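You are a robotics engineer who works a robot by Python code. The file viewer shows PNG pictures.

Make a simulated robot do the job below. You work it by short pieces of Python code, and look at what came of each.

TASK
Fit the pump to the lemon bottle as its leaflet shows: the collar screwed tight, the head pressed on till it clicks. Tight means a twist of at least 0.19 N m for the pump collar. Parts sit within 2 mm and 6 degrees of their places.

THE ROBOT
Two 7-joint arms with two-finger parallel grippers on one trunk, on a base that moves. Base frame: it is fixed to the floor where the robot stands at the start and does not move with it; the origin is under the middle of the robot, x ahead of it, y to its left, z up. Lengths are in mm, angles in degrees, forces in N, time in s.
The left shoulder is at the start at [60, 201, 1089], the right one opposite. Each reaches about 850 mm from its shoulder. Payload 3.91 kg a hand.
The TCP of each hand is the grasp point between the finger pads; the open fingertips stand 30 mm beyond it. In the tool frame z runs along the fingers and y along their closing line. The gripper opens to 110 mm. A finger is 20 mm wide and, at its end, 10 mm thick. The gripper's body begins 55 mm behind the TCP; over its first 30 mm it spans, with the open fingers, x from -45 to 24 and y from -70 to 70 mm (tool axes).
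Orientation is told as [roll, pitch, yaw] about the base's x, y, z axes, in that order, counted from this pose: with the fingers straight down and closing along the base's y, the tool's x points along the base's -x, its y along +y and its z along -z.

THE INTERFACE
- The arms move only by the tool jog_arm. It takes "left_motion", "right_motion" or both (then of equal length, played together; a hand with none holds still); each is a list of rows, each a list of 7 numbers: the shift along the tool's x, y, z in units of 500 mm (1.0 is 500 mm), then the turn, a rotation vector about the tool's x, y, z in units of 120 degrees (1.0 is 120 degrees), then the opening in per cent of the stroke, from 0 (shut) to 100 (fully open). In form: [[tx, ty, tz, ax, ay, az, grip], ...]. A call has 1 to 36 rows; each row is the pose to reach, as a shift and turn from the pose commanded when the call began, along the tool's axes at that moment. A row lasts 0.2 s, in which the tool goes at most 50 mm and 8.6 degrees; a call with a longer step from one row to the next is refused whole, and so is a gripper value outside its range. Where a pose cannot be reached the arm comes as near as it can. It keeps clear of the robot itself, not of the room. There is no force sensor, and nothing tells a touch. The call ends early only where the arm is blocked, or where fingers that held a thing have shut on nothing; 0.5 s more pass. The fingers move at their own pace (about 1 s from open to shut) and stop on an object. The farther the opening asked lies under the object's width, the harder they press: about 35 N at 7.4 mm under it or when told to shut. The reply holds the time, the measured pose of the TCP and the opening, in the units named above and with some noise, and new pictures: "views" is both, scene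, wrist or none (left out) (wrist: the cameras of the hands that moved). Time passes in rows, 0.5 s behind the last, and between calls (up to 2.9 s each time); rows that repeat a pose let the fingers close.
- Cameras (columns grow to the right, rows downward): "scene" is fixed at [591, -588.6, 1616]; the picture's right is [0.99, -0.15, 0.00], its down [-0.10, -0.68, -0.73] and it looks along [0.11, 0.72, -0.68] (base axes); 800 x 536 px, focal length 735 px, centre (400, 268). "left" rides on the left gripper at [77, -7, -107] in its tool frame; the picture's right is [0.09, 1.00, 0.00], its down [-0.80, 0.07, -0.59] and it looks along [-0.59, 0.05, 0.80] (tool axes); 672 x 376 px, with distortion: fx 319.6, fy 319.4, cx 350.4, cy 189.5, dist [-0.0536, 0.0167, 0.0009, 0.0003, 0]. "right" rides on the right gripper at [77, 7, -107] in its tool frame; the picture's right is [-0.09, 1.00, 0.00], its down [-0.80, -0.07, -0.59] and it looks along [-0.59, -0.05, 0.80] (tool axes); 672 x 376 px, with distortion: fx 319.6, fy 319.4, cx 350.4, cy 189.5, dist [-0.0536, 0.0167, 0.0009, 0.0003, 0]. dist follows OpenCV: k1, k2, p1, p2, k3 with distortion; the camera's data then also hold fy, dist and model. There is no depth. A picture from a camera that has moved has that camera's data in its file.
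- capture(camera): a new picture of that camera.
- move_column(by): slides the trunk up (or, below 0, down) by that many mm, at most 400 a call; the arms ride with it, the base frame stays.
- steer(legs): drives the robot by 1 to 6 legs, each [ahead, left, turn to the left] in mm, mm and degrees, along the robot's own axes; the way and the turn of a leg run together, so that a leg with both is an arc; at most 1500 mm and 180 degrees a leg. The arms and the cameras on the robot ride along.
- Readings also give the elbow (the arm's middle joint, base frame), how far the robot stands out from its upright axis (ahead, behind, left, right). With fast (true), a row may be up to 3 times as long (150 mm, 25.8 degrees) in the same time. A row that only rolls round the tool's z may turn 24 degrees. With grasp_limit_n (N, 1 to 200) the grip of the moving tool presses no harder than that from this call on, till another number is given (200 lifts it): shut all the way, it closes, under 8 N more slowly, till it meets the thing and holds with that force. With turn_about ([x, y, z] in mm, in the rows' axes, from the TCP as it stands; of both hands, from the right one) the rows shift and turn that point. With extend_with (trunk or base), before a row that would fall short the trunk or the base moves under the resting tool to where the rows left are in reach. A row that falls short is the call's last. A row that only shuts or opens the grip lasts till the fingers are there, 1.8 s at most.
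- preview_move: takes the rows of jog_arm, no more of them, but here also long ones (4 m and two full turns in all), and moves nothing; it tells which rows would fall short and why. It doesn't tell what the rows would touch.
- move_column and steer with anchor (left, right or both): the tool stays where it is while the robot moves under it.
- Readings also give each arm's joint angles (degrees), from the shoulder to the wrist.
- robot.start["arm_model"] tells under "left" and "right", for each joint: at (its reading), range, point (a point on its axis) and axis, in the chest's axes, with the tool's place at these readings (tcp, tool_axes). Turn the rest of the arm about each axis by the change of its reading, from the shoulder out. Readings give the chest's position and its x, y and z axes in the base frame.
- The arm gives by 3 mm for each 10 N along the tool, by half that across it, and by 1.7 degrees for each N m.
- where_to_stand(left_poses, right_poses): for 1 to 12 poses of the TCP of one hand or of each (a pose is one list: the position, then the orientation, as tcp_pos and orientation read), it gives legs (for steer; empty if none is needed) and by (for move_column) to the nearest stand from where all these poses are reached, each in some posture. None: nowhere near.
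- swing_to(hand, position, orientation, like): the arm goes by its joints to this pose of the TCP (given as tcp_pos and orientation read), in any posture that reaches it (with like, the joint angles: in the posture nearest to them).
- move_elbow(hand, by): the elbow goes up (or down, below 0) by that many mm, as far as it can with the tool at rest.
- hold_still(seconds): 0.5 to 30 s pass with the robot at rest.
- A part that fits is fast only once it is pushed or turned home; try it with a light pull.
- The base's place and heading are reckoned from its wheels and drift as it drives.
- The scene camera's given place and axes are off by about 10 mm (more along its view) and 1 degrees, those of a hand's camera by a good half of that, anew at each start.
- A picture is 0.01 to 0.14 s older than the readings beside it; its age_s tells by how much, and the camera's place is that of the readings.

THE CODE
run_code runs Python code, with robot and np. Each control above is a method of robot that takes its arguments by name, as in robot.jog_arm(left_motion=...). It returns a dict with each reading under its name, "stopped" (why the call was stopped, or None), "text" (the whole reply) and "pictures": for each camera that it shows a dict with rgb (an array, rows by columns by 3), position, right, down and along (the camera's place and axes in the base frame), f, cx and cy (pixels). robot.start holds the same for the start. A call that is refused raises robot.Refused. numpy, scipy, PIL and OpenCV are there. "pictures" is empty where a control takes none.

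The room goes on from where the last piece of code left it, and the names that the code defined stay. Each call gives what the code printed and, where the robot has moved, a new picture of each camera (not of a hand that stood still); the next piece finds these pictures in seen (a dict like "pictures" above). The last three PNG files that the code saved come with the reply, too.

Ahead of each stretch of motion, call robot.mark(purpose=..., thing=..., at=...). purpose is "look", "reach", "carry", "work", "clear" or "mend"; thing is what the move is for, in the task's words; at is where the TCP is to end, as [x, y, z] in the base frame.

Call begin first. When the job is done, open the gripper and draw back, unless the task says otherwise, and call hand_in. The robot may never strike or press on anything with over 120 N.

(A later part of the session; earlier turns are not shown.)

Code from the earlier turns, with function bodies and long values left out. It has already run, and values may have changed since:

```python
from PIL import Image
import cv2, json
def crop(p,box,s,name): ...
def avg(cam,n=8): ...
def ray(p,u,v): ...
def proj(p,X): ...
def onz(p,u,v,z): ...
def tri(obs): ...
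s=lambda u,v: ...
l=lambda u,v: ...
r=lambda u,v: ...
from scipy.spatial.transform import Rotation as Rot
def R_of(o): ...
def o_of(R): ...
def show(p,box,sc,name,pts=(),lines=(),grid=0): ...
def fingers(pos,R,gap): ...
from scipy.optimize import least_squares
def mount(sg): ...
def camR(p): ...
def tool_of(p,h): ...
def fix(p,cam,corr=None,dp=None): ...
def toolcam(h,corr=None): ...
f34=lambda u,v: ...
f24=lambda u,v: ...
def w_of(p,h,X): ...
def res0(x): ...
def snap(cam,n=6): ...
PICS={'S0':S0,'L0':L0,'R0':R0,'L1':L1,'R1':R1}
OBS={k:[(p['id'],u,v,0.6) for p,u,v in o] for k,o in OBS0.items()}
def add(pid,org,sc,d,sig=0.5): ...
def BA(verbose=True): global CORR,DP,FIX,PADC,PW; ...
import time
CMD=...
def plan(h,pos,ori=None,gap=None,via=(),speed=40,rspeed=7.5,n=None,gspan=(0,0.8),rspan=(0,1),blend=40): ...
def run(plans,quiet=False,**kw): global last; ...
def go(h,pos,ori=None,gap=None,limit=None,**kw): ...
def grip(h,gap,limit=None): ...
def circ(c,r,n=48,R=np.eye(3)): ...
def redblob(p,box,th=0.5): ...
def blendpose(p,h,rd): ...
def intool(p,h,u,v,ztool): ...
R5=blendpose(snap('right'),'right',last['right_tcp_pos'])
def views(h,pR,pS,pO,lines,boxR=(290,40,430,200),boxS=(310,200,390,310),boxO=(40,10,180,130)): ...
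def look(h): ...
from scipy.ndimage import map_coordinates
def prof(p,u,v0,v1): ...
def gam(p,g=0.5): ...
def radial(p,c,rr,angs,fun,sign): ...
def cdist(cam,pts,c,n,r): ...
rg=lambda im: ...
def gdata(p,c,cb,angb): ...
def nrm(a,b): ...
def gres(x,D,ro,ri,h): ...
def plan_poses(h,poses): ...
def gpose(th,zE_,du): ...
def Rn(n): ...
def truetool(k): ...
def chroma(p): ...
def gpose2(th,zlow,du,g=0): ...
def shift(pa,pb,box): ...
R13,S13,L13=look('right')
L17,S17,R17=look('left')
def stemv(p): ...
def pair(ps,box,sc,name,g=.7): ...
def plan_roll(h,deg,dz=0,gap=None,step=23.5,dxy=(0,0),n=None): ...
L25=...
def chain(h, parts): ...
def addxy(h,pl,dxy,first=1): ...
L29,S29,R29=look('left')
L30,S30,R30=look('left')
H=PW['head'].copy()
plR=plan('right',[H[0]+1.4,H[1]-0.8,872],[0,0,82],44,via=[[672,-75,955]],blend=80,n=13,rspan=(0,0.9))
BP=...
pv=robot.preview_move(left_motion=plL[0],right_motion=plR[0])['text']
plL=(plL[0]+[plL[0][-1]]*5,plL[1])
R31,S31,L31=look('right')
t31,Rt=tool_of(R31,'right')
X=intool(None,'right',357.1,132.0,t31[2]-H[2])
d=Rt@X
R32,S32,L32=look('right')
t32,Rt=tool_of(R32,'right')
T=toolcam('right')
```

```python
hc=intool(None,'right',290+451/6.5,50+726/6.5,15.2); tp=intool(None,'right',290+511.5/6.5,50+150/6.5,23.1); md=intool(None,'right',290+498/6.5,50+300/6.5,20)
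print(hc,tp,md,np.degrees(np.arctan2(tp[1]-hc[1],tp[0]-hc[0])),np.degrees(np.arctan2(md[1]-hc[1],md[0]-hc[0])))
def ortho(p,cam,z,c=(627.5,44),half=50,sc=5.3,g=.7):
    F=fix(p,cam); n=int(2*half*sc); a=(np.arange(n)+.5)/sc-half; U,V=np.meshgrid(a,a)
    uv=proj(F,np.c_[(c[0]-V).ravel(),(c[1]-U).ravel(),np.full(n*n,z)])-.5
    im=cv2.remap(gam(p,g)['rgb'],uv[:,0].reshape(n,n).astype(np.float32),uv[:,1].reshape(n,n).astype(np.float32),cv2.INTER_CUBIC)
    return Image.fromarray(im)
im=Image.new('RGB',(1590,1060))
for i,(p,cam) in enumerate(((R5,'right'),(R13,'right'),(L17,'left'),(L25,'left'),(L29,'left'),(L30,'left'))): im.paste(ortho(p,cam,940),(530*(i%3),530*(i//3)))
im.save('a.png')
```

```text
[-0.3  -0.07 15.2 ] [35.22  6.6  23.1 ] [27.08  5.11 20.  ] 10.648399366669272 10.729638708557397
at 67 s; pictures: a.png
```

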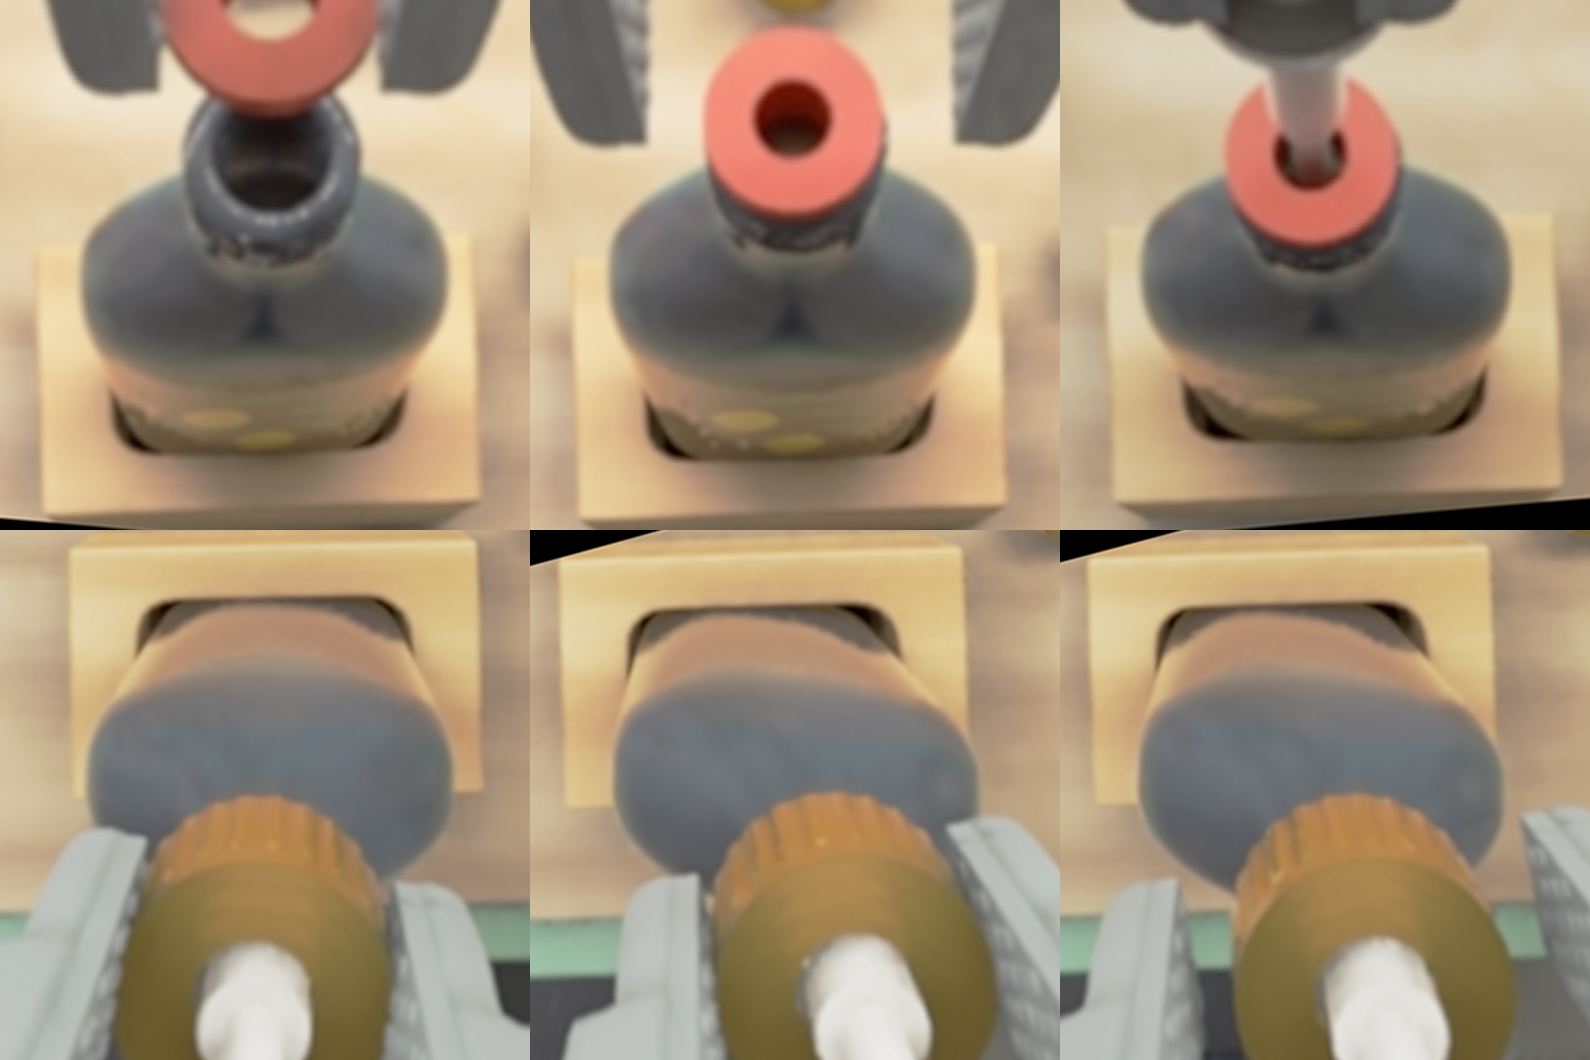

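```python
pl=plan('right',[628.8,42.8,1084],[0,0,7],via=[[680,-72,1110],[634,32,1102]],blend=110,n=14,rspan=(0.14,1))
p0,R0_,_=CMD['right'];mn=1e9
for r_ in pl[0]:
    R=R0_@Rot.from_rotvec(np.array(r_[3:6])*120,degrees=True).as_matrix(); t=p0+R0_@np.array(r_[:3])*500; Q=(BP-t)@R
    dd=[np.linalg.norm(np.maximum(np.maximum(np.array(lo)-Q,Q-np.array(hi)),0),axis=1).min() for lo,hi in (((-26,-72,-130),(26,72,-55)),((-47,-25,-130),(0,25,-55)),((-50,-50,-260),(50,50,-125)),((-13,-28,-55),(40,28,39)))]
    print(t.round(),round(o_of(R)[2]),np.round(dd)); mn=min(mn,min(dd))
pv=robot.preview_move(right_motion=pl[0])['text'];print(pv,mn)
if mn>10 and 'every row' in pv:
    robot.mark(purpose='carry',thing='pump head onto the stem',at=[627.7,43.7,1070])
    run({'right':pl})
    R33,S33,L33=look('right'); t33,Rt=tool_of(R33,'right');print(t33,o_of(Rt))
    show(R33,(220,0,600,220),4.2,'a.png');show(S33,(305,190,385,310),9,'b.png');show(L33,(520,150,640,280),8,'c.png')
```

```text
[679. -53. 860.] 82 [25. 25. 23. 47.]
[679. -54. 880.] 82 [27. 26. 26. 49.]
[679. -56. 904.] 78 [31. 34. 39. 49.]
[679. -58. 932.] 73 [39. 46. 49. 50.]
[679. -60. 962.] 67 [39. 54. 72. 51.]
[679. -63. 993.] 60 [ 49.  75. 102.  55.]
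[ 679.  -65. 1026.] 52 [ 67.  95. 133.  68.]
[ 677.  -63. 1058.] 44 [ 92. 118. 165.  71.]
[ 673.  -54. 1088.] 37 [118. 137. 191.  77.]
[ 663.  -33. 1105.] 29 [131. 142. 203.  64.]
[ 651.   -7. 1105.] 22 [131. 134. 201.  45.]
[ 642.   15. 1101.] 16 [127. 127. 197.  33.]
[ 634.   32. 1094.] 11 [120. 120. 190.  26.]
[ 629.   43. 1084.] 7 [110. 110. 180.  16.]
every row is in reach 16.0
right t 70.4 cmd [ 628.8   42.8 1084. ] [0. 0. 7.] meas-cmd [-2.   2.1  0.8] [-0.1, 0.1, 7.1] gap 22.0 q [-28.9, 33.5, 12.1, 89.5, -23.2, 72.5, 42.9] chest [210.7, 29.9, 1088.7]
[ 626.71   45.07 1083.68] [-0.12  0.05  7.1 ]
at 70 s; pictures: scene, right, a.png, b.png, c.png
```

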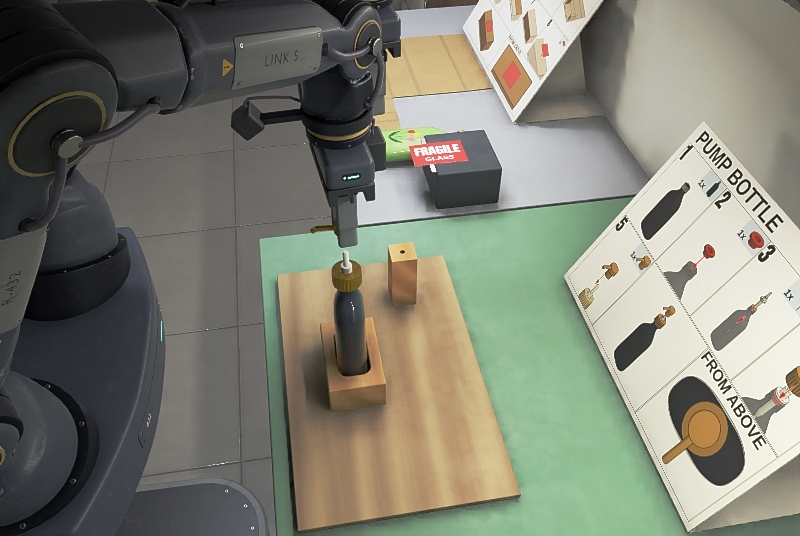

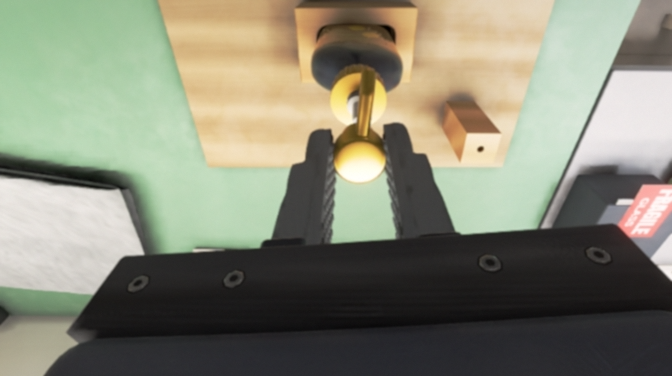

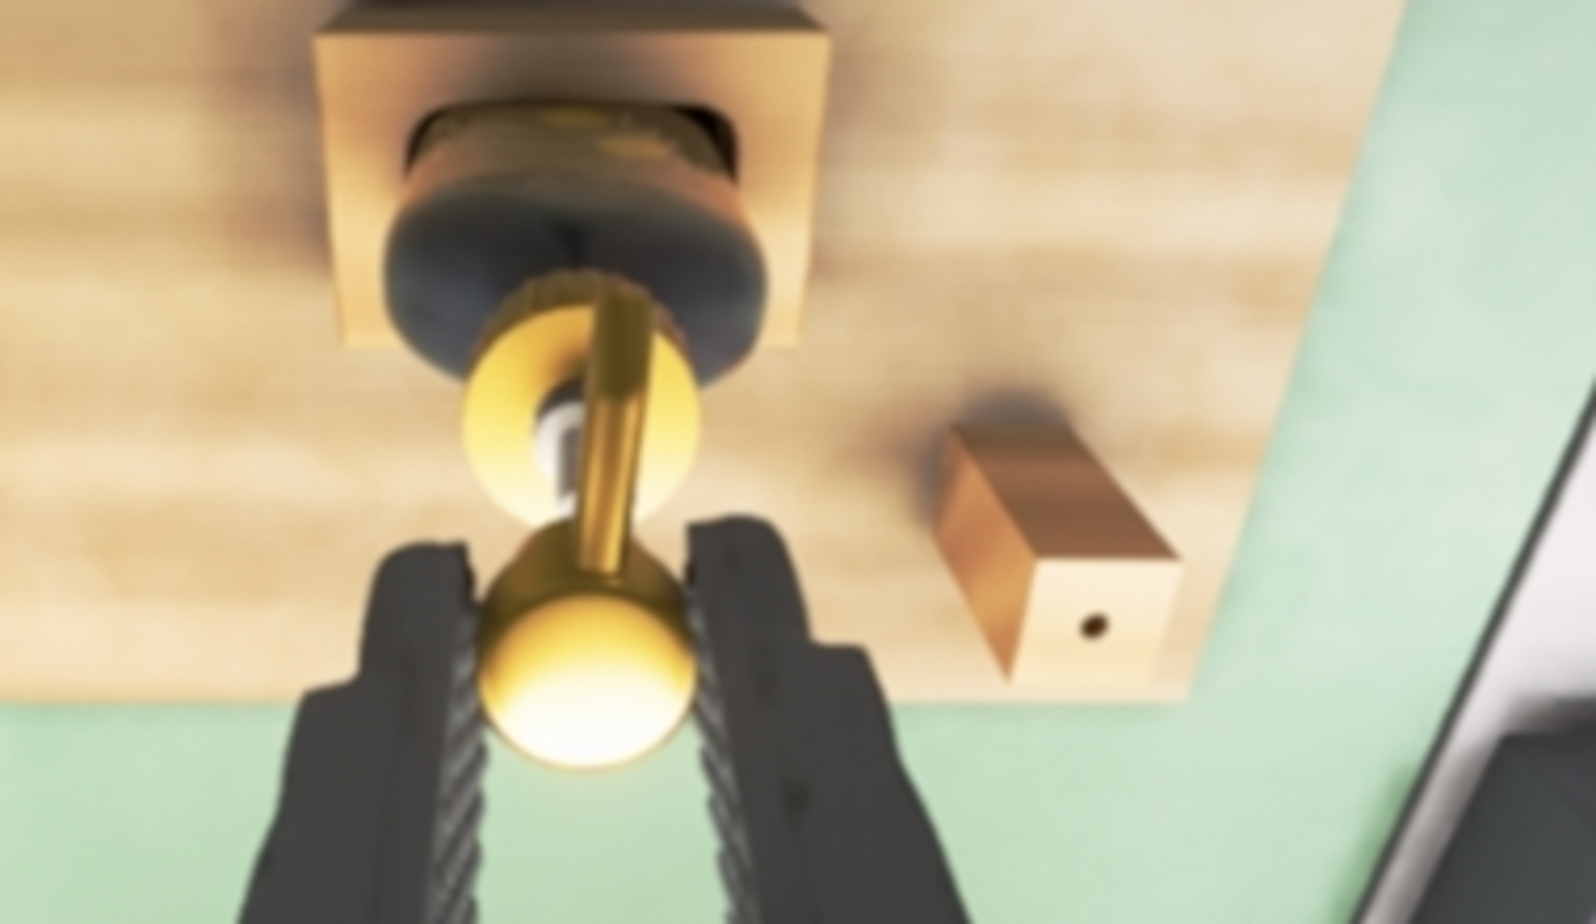

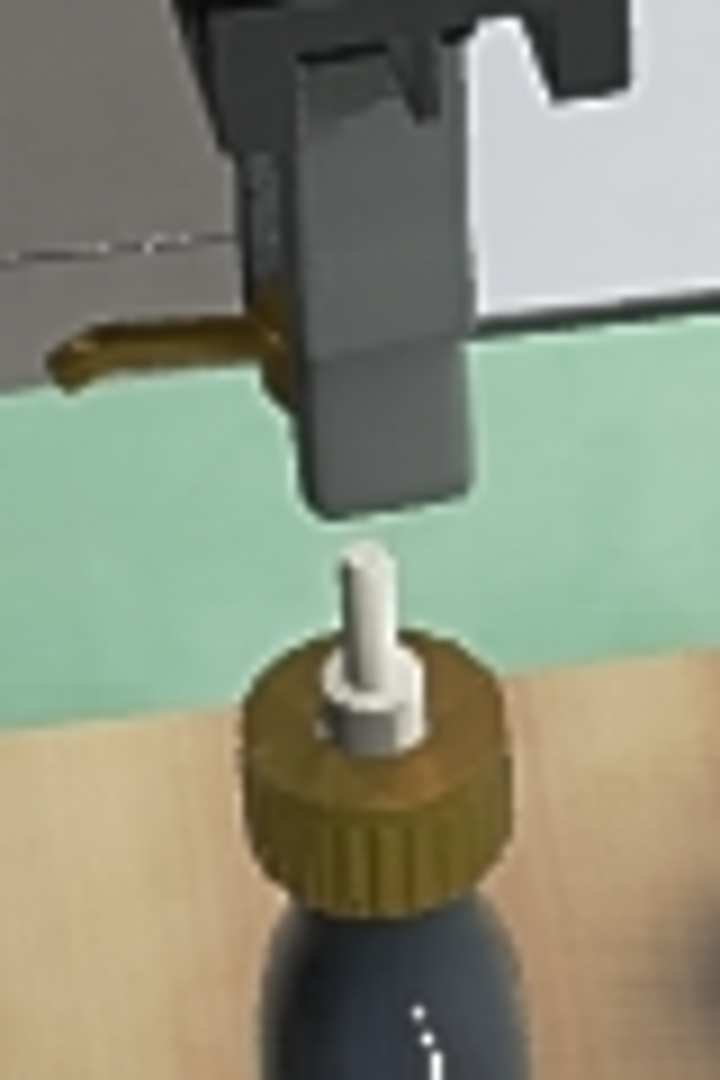

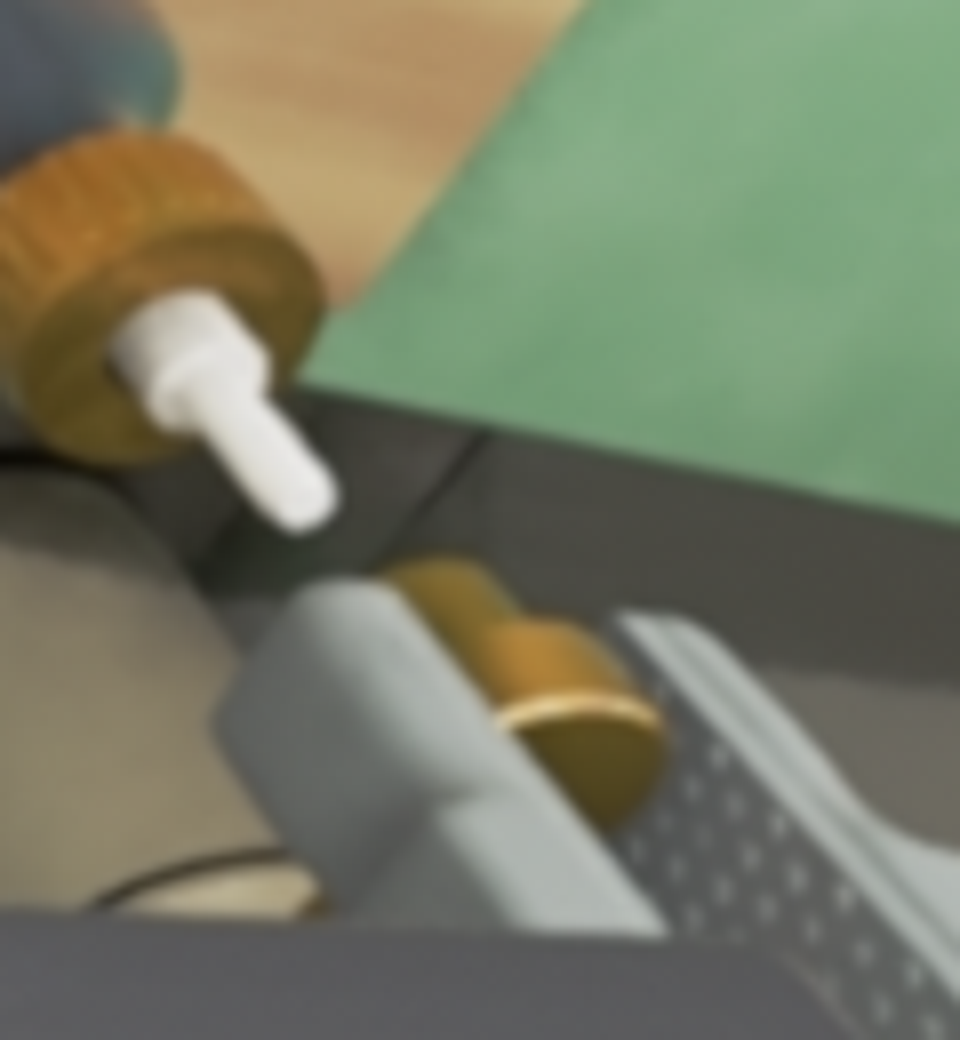

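```python
PICS.update(R33=R33,L33=L33)
add('R33',(220,0),4.2,{'h_nr':(313,38),'h_nl':(832,33),'h_fl':(801,344),'h_fr':(343,345),'b_fl':(1189,702),'st_nr':(1036,560),'st_nl':(1185,560),'st_fr':(1011,686),'stand':(1094,626),'collar2':(581,423)})
add('S0',(305,190),9,{'stem2':(366,556),'collar2':(376,720)},0.35)
add('L33',(520,150),8,{'stem2':(309,509),'collar2':(168,347)},0.4)
show(L33,(300,0,672,230),4.3,'a.png')
im=Image.new('RGB',(1500,1000))
im.paste(show(R33,(322,55,394,155),10,None),(0,0));im.paste(show(S33,(326,243,368,297),18,None),(740,0));im.save('b.png')
```

```text
at 70 s; pictures: a.png, b.png
```

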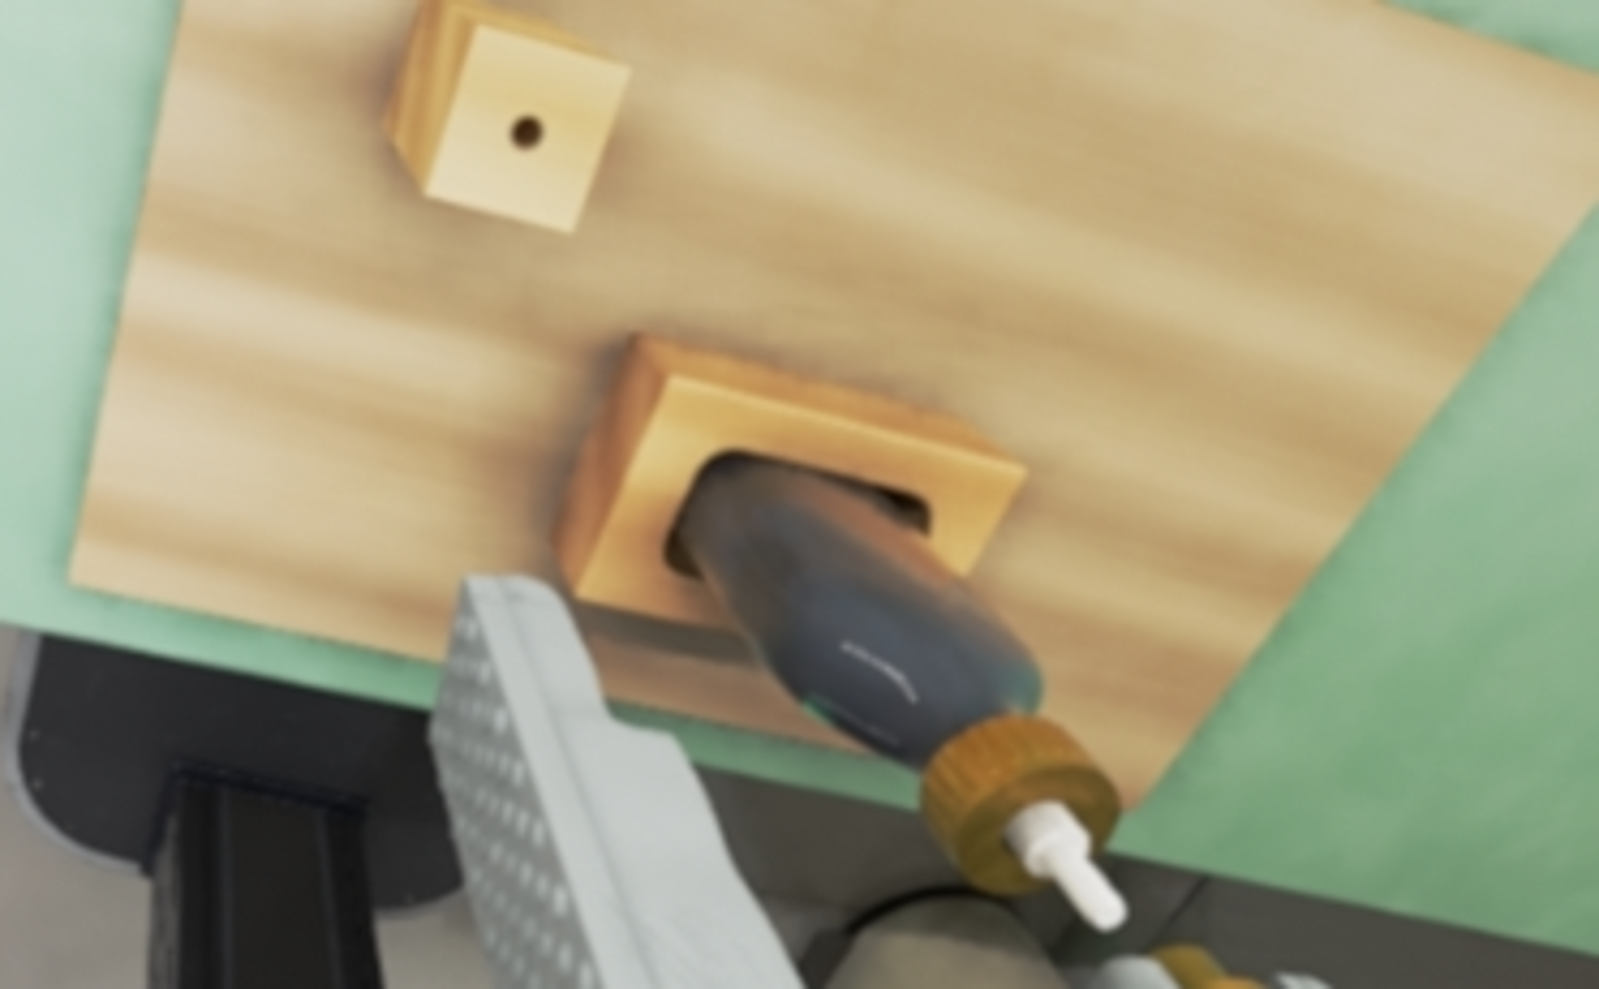

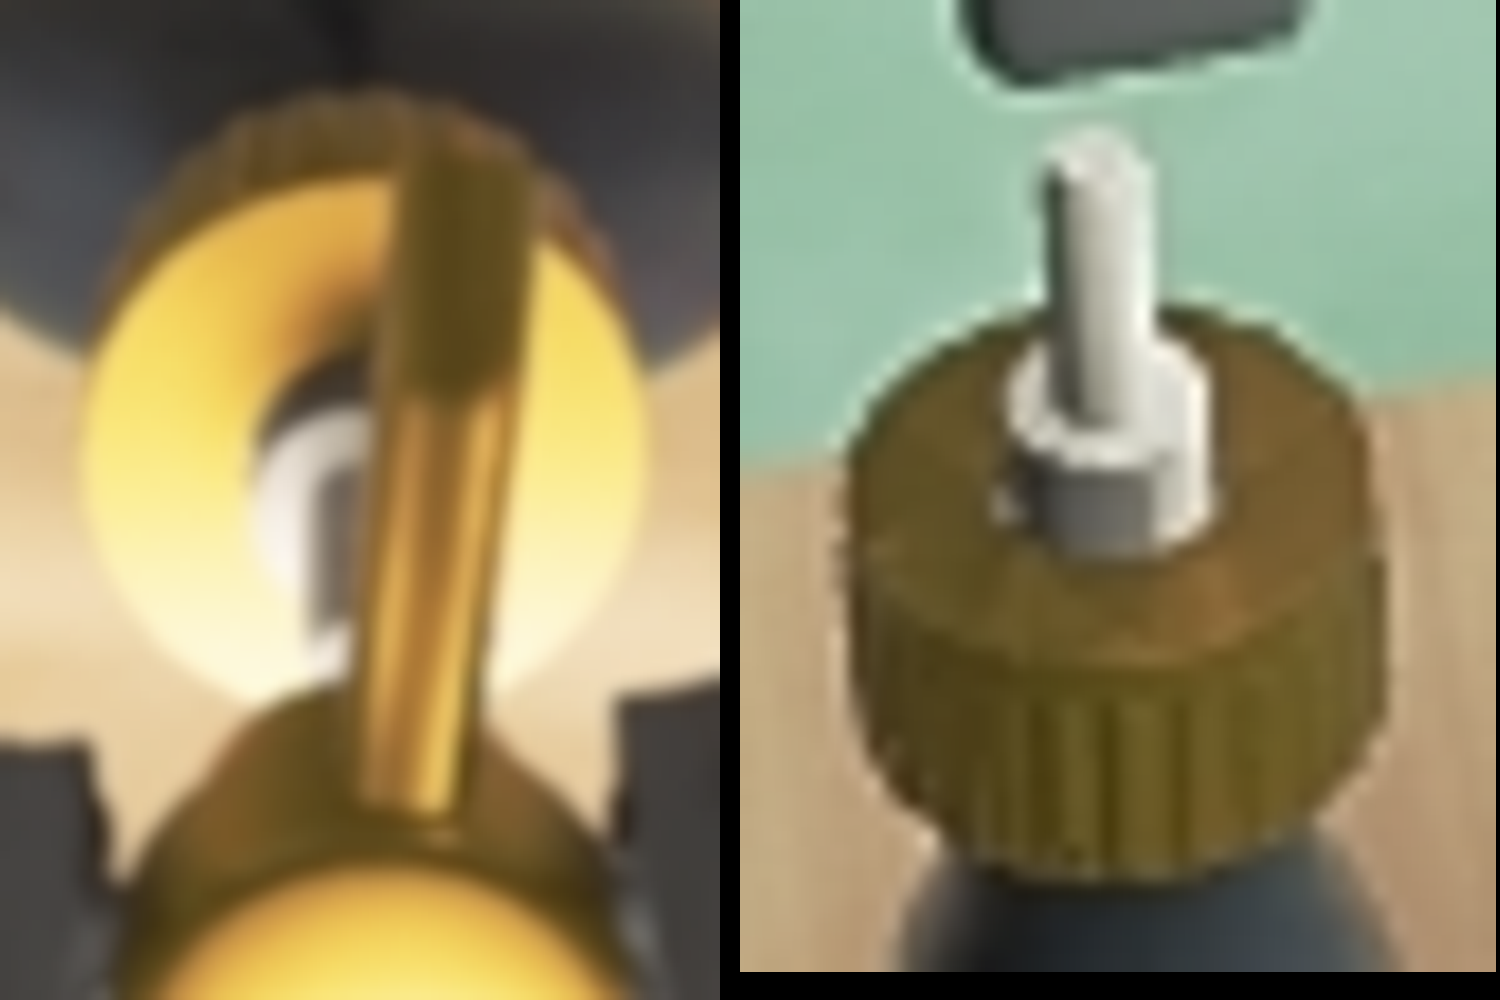

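```python
add('L33',(300,0),4.3,{'b_nl':(69,584),'st_nl':(424,194),'st_nr':(573,236),'st_fr':(633,68),'st_fl':(479,21),'stand':(527,132),'h_fl':(670,375),'h_fr':(1031,469),'h_nl':(575,596)})
add('R33',(322,55),10,{'collar2':(366,462),'stem2':(371,681)},0.35)
add('S0',(326,243),18,{'stem2':(356,158),'collar2':(373,484)},0.3)
t0=time.time();BA(False);print(time.time()-t0)
ST=PW['stem2'].copy();C2=PW['collar2'].copy(); t33,Rt=truetool('R33'); print(ST,C2,t33,o_of(Rt),DP['R33'],DP['L33'])
for k in ('stem2','collar2'): print([(i,proj(FIX[i],PW[k])-(u_,v_)) for i,u_,v_,_ in OBS[k]])
hc=intool(None,'right',290+451/6.5,50+726/6.5,15.2);print(hc)
def headlines(t,R): return [circ(t+R@(hc+[0,0,dz]),r_,R=R) for dz,r_ in ((0.5,11.5),(11.5,11.5),(22.8,8.5))]
Ls=headlines(t33,Rt)+[circ(ST,3.3),circ(C2,17)]
show(R33,(310,55,410,195),7,'a.png',lines=[proj(FIX['R33'],L) for L in Ls])
show(S33,(305,190,385,310),9,'b.png',lines=[proj(FIX['S0'],L) for L in Ls+fingers(t33,Rt,23)[:2]])
show(L33,(520,150,640,280),8,'c.png',lines=[proj(FIX['L33'],L) for L in Ls])
print('stem-head',ST-(t33+Rt@(hc+[0,0,22.8])))
```

```text
22.78092360496521
[ 627.37   44.39 1029.2 ] [626.55  44.66 999.88] [ 627.25   43.98 1083.97] [-0.15  0.02  7.07] [ 0.47 -1.    0.25 -0.03 -0.04 -0.03] [-0.12  0.05 -1.51  0.03  0.    0.  ]
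[('L33', array([-0. , -0.1])), ('R33', array([-0.1 , -0.19])), ('S0', array([ 0.19, -0.34]))]
[('L33', array([ 0.06, -0.03])), ('R33', array([0.07, 0.17])), ('S0', array([-0.35,  0.15]))]
[-0.29 -0.09 15.2 ]
stem-head [ -0.18   0.57 -16.77]
at 70 s; pictures: a.png, b.png, c.png
```

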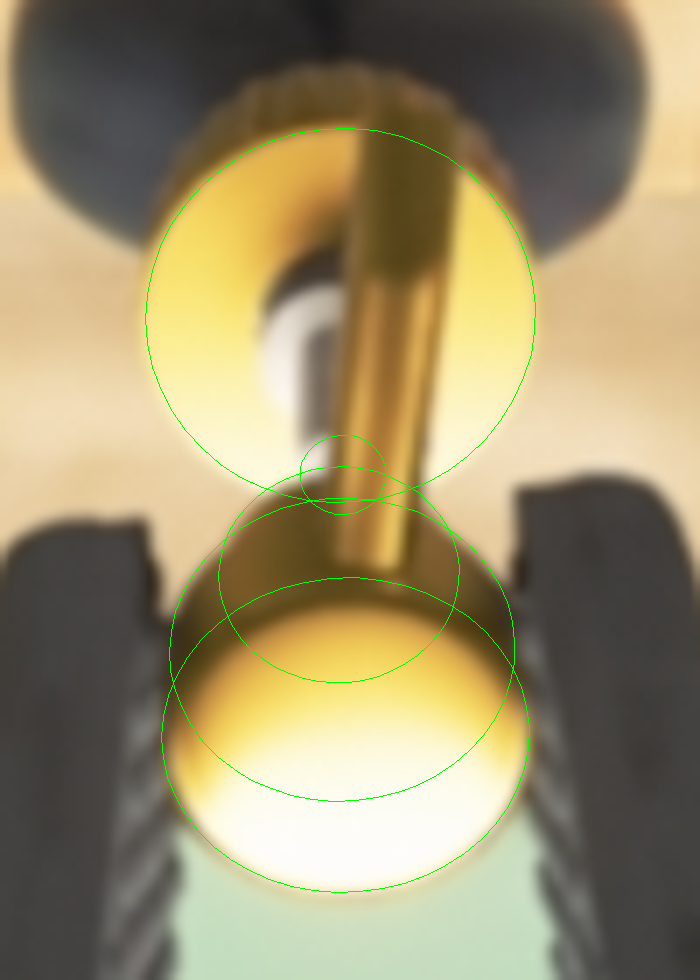

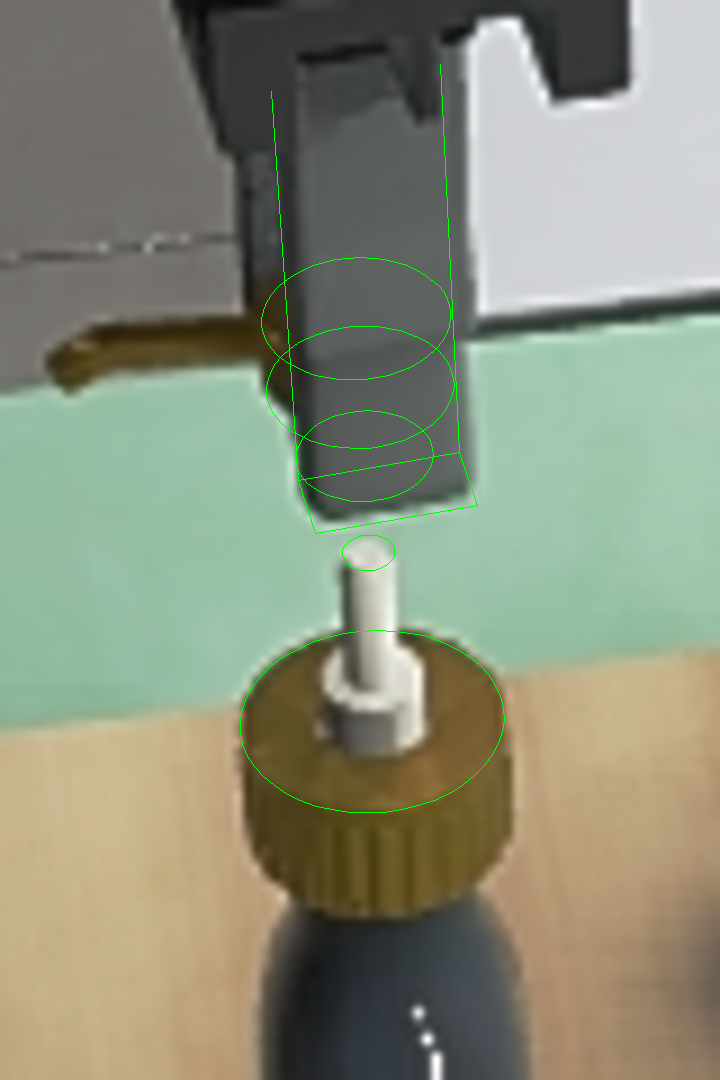

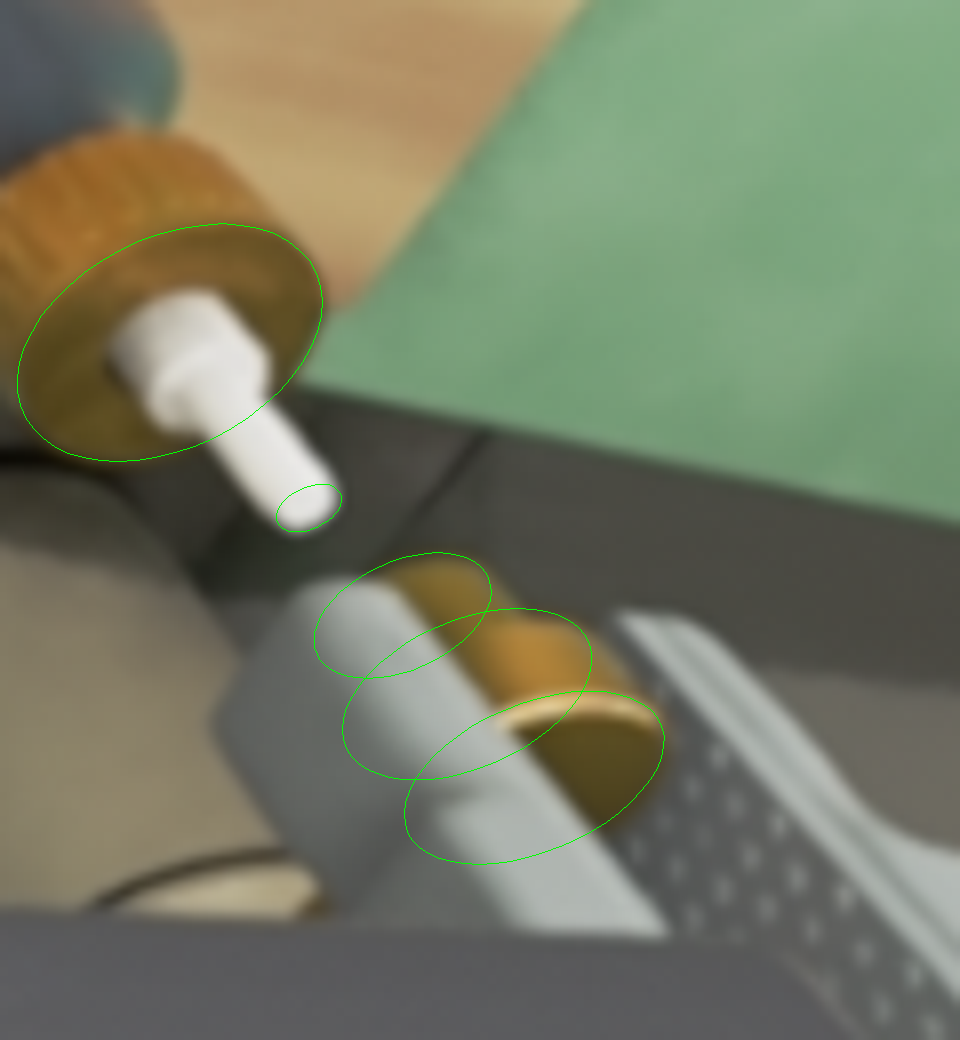

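```python
im=Image.new('RGB',(1600,1600))
for i,(p,cam) in enumerate(((R5,'right'),(R33,'right'),(L17,'left'),(L33,'left'))): im.paste(ortho(p,cam,940,sc=8,g=.8),(800*(i%2),800*(i//2)))
im.resize((1400,1400)).save('a.png')
def onx(F,u_,v_,x):
    o,d=ray(F,u_,v_); return o+d*(x-o[0])/d[0]
print(onx(FIX['R5'],200+692/4.2,162/4.2,610.5),onx(FIX['R5'],200+633/4.2,141/4.2,610))
print(onx(FIX['R6'],180+790/4.2,198/4.2,610.5),onx(FIX['R6'],180+720/4.2,172/4.2,610))
print(onx(FIX['R33'],220+631/4.2,147/4.2,611),onx(FIX['R33'],220+578/4.2,117/4.2,610))
```

```text
[610.5   54.93 876.01] [610.    43.18 851.22]
[610.5   55.09 878.89] [610.    42.52 853.34]
[611.    56.5  876.47] [610.    45.46 848.18]
at 70 s; pictures: a.png
```

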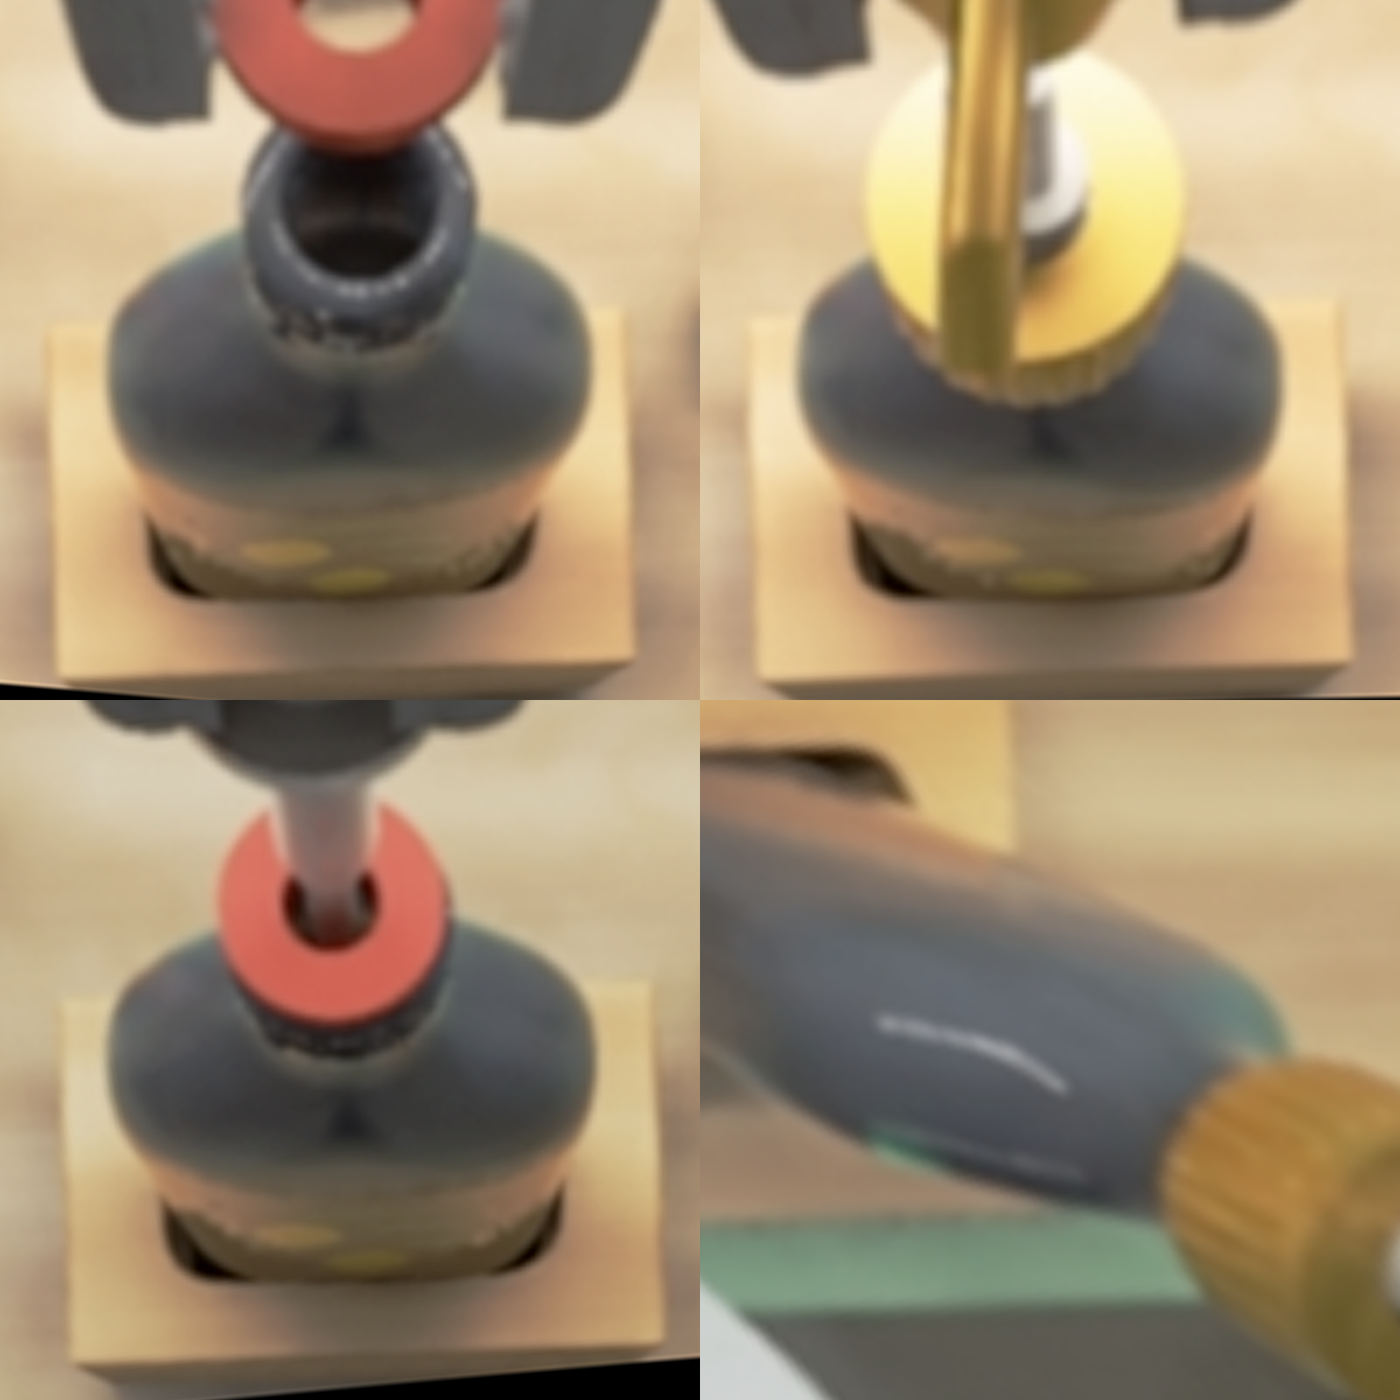

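```python
def sil(p,F,angs):
    im=p['rgb'].astype(float); f=im[...,0]**0.7; out=[]
    for a in np.radians(angs):
        r0=1/((abs(np.cos(a))/19)**2.6+(abs(np.sin(a))/34.5)**2.6)**(1/2.6); r_=np.arange(r0-5,r0+5,.05)
        uv=proj(F,np.c_[627.3+r_*np.cos(a),44.5+r_*np.sin(a),0*r_+940]); val=map_coordinates(f,[uv[:,1]-.5,uv[:,0]-.5],order=3)
        g=np.convolve(np.gradient(val),np.ones(15)/15,'same'); out.append(uv[np.argmax(g)])
    return np.array(out)
A1=np.r_[56:111:4];A1=np.r_[A1,-A1]; A2=np.r_[68:113:4];A2=np.r_[A2,-A2]
V={'R5':(R5,FIX['R5'],A1),'R13':(R13,FIX['R13'],A1),'L17':(L17,fix(L17,'left'),A1),'L30':(L30,fix(L30,'left'),A2),'R33':(R33,FIX['R33'],A1)}
SIL={k:sil(*v) for k,v in V.items()}; RAYS={k:[ray(V[k][1],*q) for q in SIL[k]] for k in V}
zz=np.arange(900,985,0.5)
def sres(x):
    a0,b0,n0,z0,z1=x[:5]; t=np.clip((zz-z0)/(z1-z0),0,1); s_=t*t*(3-2*t); a=a0+(12-a0)*s_; b=b0+(12-b0)*s_; n=n0+(2-n0)*s_; out=[(b0-17.3)*2]
    for i,k in enumerate(V):
        cx,cy,ps=x[5+3*i:8+3*i]; c,s2=np.cos(np.radians(ps)),np.sin(np.radians(ps)); out.append((cx-627.2)*.3)
        for o,d in RAYS[k]:
            Pp=o[:2]+np.outer((zz-o[2])/d[2],d[:2])-[cx,cy]; X=Pp@[c,s2];Y=Pp@[-s2,c]
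            rho=(abs(X/b)**n+abs(Y/a)**n)**(1/n); out.append(np.min(np.hypot(X,Y)*(1-1/rho)))
    return np.array(out)
so=least_squares(sres,np.r_[35.5,17.3,3,930,978,np.tile([627.2,44.5,0],5)],loss='soft_l1',f_scale=.15)
print(so.x[:5],dict(zip(V,so.x[5:].reshape(-1,3))),np.std(so.fun))
```

```text
[ 36.    17.32   2.86 929.23 979.89] {'R5': array([626.44,  44.37,   1.54]), 'R13': array([626.99,  44.36,   0.41]), 'L17': array([628.41,  43.97,   0.77]), 'L30': array([626.7 ,  44.11,  -2.56]), 'R33': array([626.63,  44.48,  -3.02])} 0.4047057589424581
at 70 s; pictures: none, as the robot has not moved
```

```python
robot.mark(purpose='carry',thing='pump head onto the stem',at=[627.1,44.5,1068])
go('right',[628.7,43.3,1067.8],[0,0,7.6],n=2)
R34,S34,L34=look('right')
def collar_in_tool(p,z0):
    c0=proj(toolcam('right'),np.array([0.5,0,z0]))
    pts=radial(p,c0,(24,40),np.r_[150:246:6,305:390:6],lambda im:np.clip(im[...,0]+im[...,1]-1.3*im[...,2],0,None),-1)
    so=least_squares(lambda x:cdist(toolcam('right'),pts,np.r_[x[:2],z0],np.array([0,0,1.]),x[2]),[0,0,17],loss='cauchy',f_scale=.12)
    return so.x,pts
c33,p33=collar_in_tool(R33,t33[2]-C2[2])
sL=shift(L33,L34,(535,175,562,210)); print('left cam static shift',sL)
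def shift2(pa,pb,box,init):
    a=cv2.cvtColor(pa['rgb'],cv2.COLOR_RGB2GRAY).astype(np.float32);b=cv2.cvtColor(pb['rgb'],cv2.COLOR_RGB2GRAY).astype(np.float32)
    W=np.float32([[1,0,box[0]+init[0]],[0,1,box[1]+init[1]]])
    cc,W=cv2.findTransformECC(a[box[1]:box[3],box[0]:box[2]].copy(),b,W,cv2.MOTION_TRANSLATION,(3,100,1e-6),None,3)
    return np.array([W[0,2]-box[0],W[1,2]-box[1],cc])
t34,Rt=tool_of(R34,'right');print(t34)
c34,p34=collar_in_tool(R34,t34[2]-C2[2]);print(c33,c34)
def headlines(t,R): return [circ(t+R@(hc+[0,0,dz]),r_,R=R) for dz,r_ in ((0.5,11.5),(11.5,11.5),(22.8,8.5))]
te=t33+[-0.1,0.5,-15.8]
Ls=headlines(te,Rt)+[circ(ST,3.3),circ(C2,17)]
show(R34,(310,55,410,195),7,'a.png',lines=[proj(toolcam('right'),(L-te)@Rt) for L in Ls[3:]],pts=p34)
show(S34,(305,190,385,310),9,'b.png',lines=[proj(FIX['S0'],L) for L in Ls+fingers(te,Rt,23)[:2]])
show(L34,(520,150,640,280),8,'c.png',lines=[proj(FIX['L33'],L) for L in Ls])
```

```text
right t 71.2 cmd [ 628.7   43.3 1067.8] [0.  0.  7.6] meas-cmd [-2.2  0.4  1.2] [0.1, 0.0, 7.6] gap 22.0 q [-28.4, 34.3, 11.8, 91.4, -23.7, 69.8, 42.8] chest [210.6, 29.7, 1088.7]
left cam static shift [-0.41 -0.23  0.99]
[ 626.24   43.62 1068.39]
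[ 0.48  0.88 17.37] [-1.09  0.67 17.45]
at 71 s; pictures: scene, right, a.png, b.png, c.png
```

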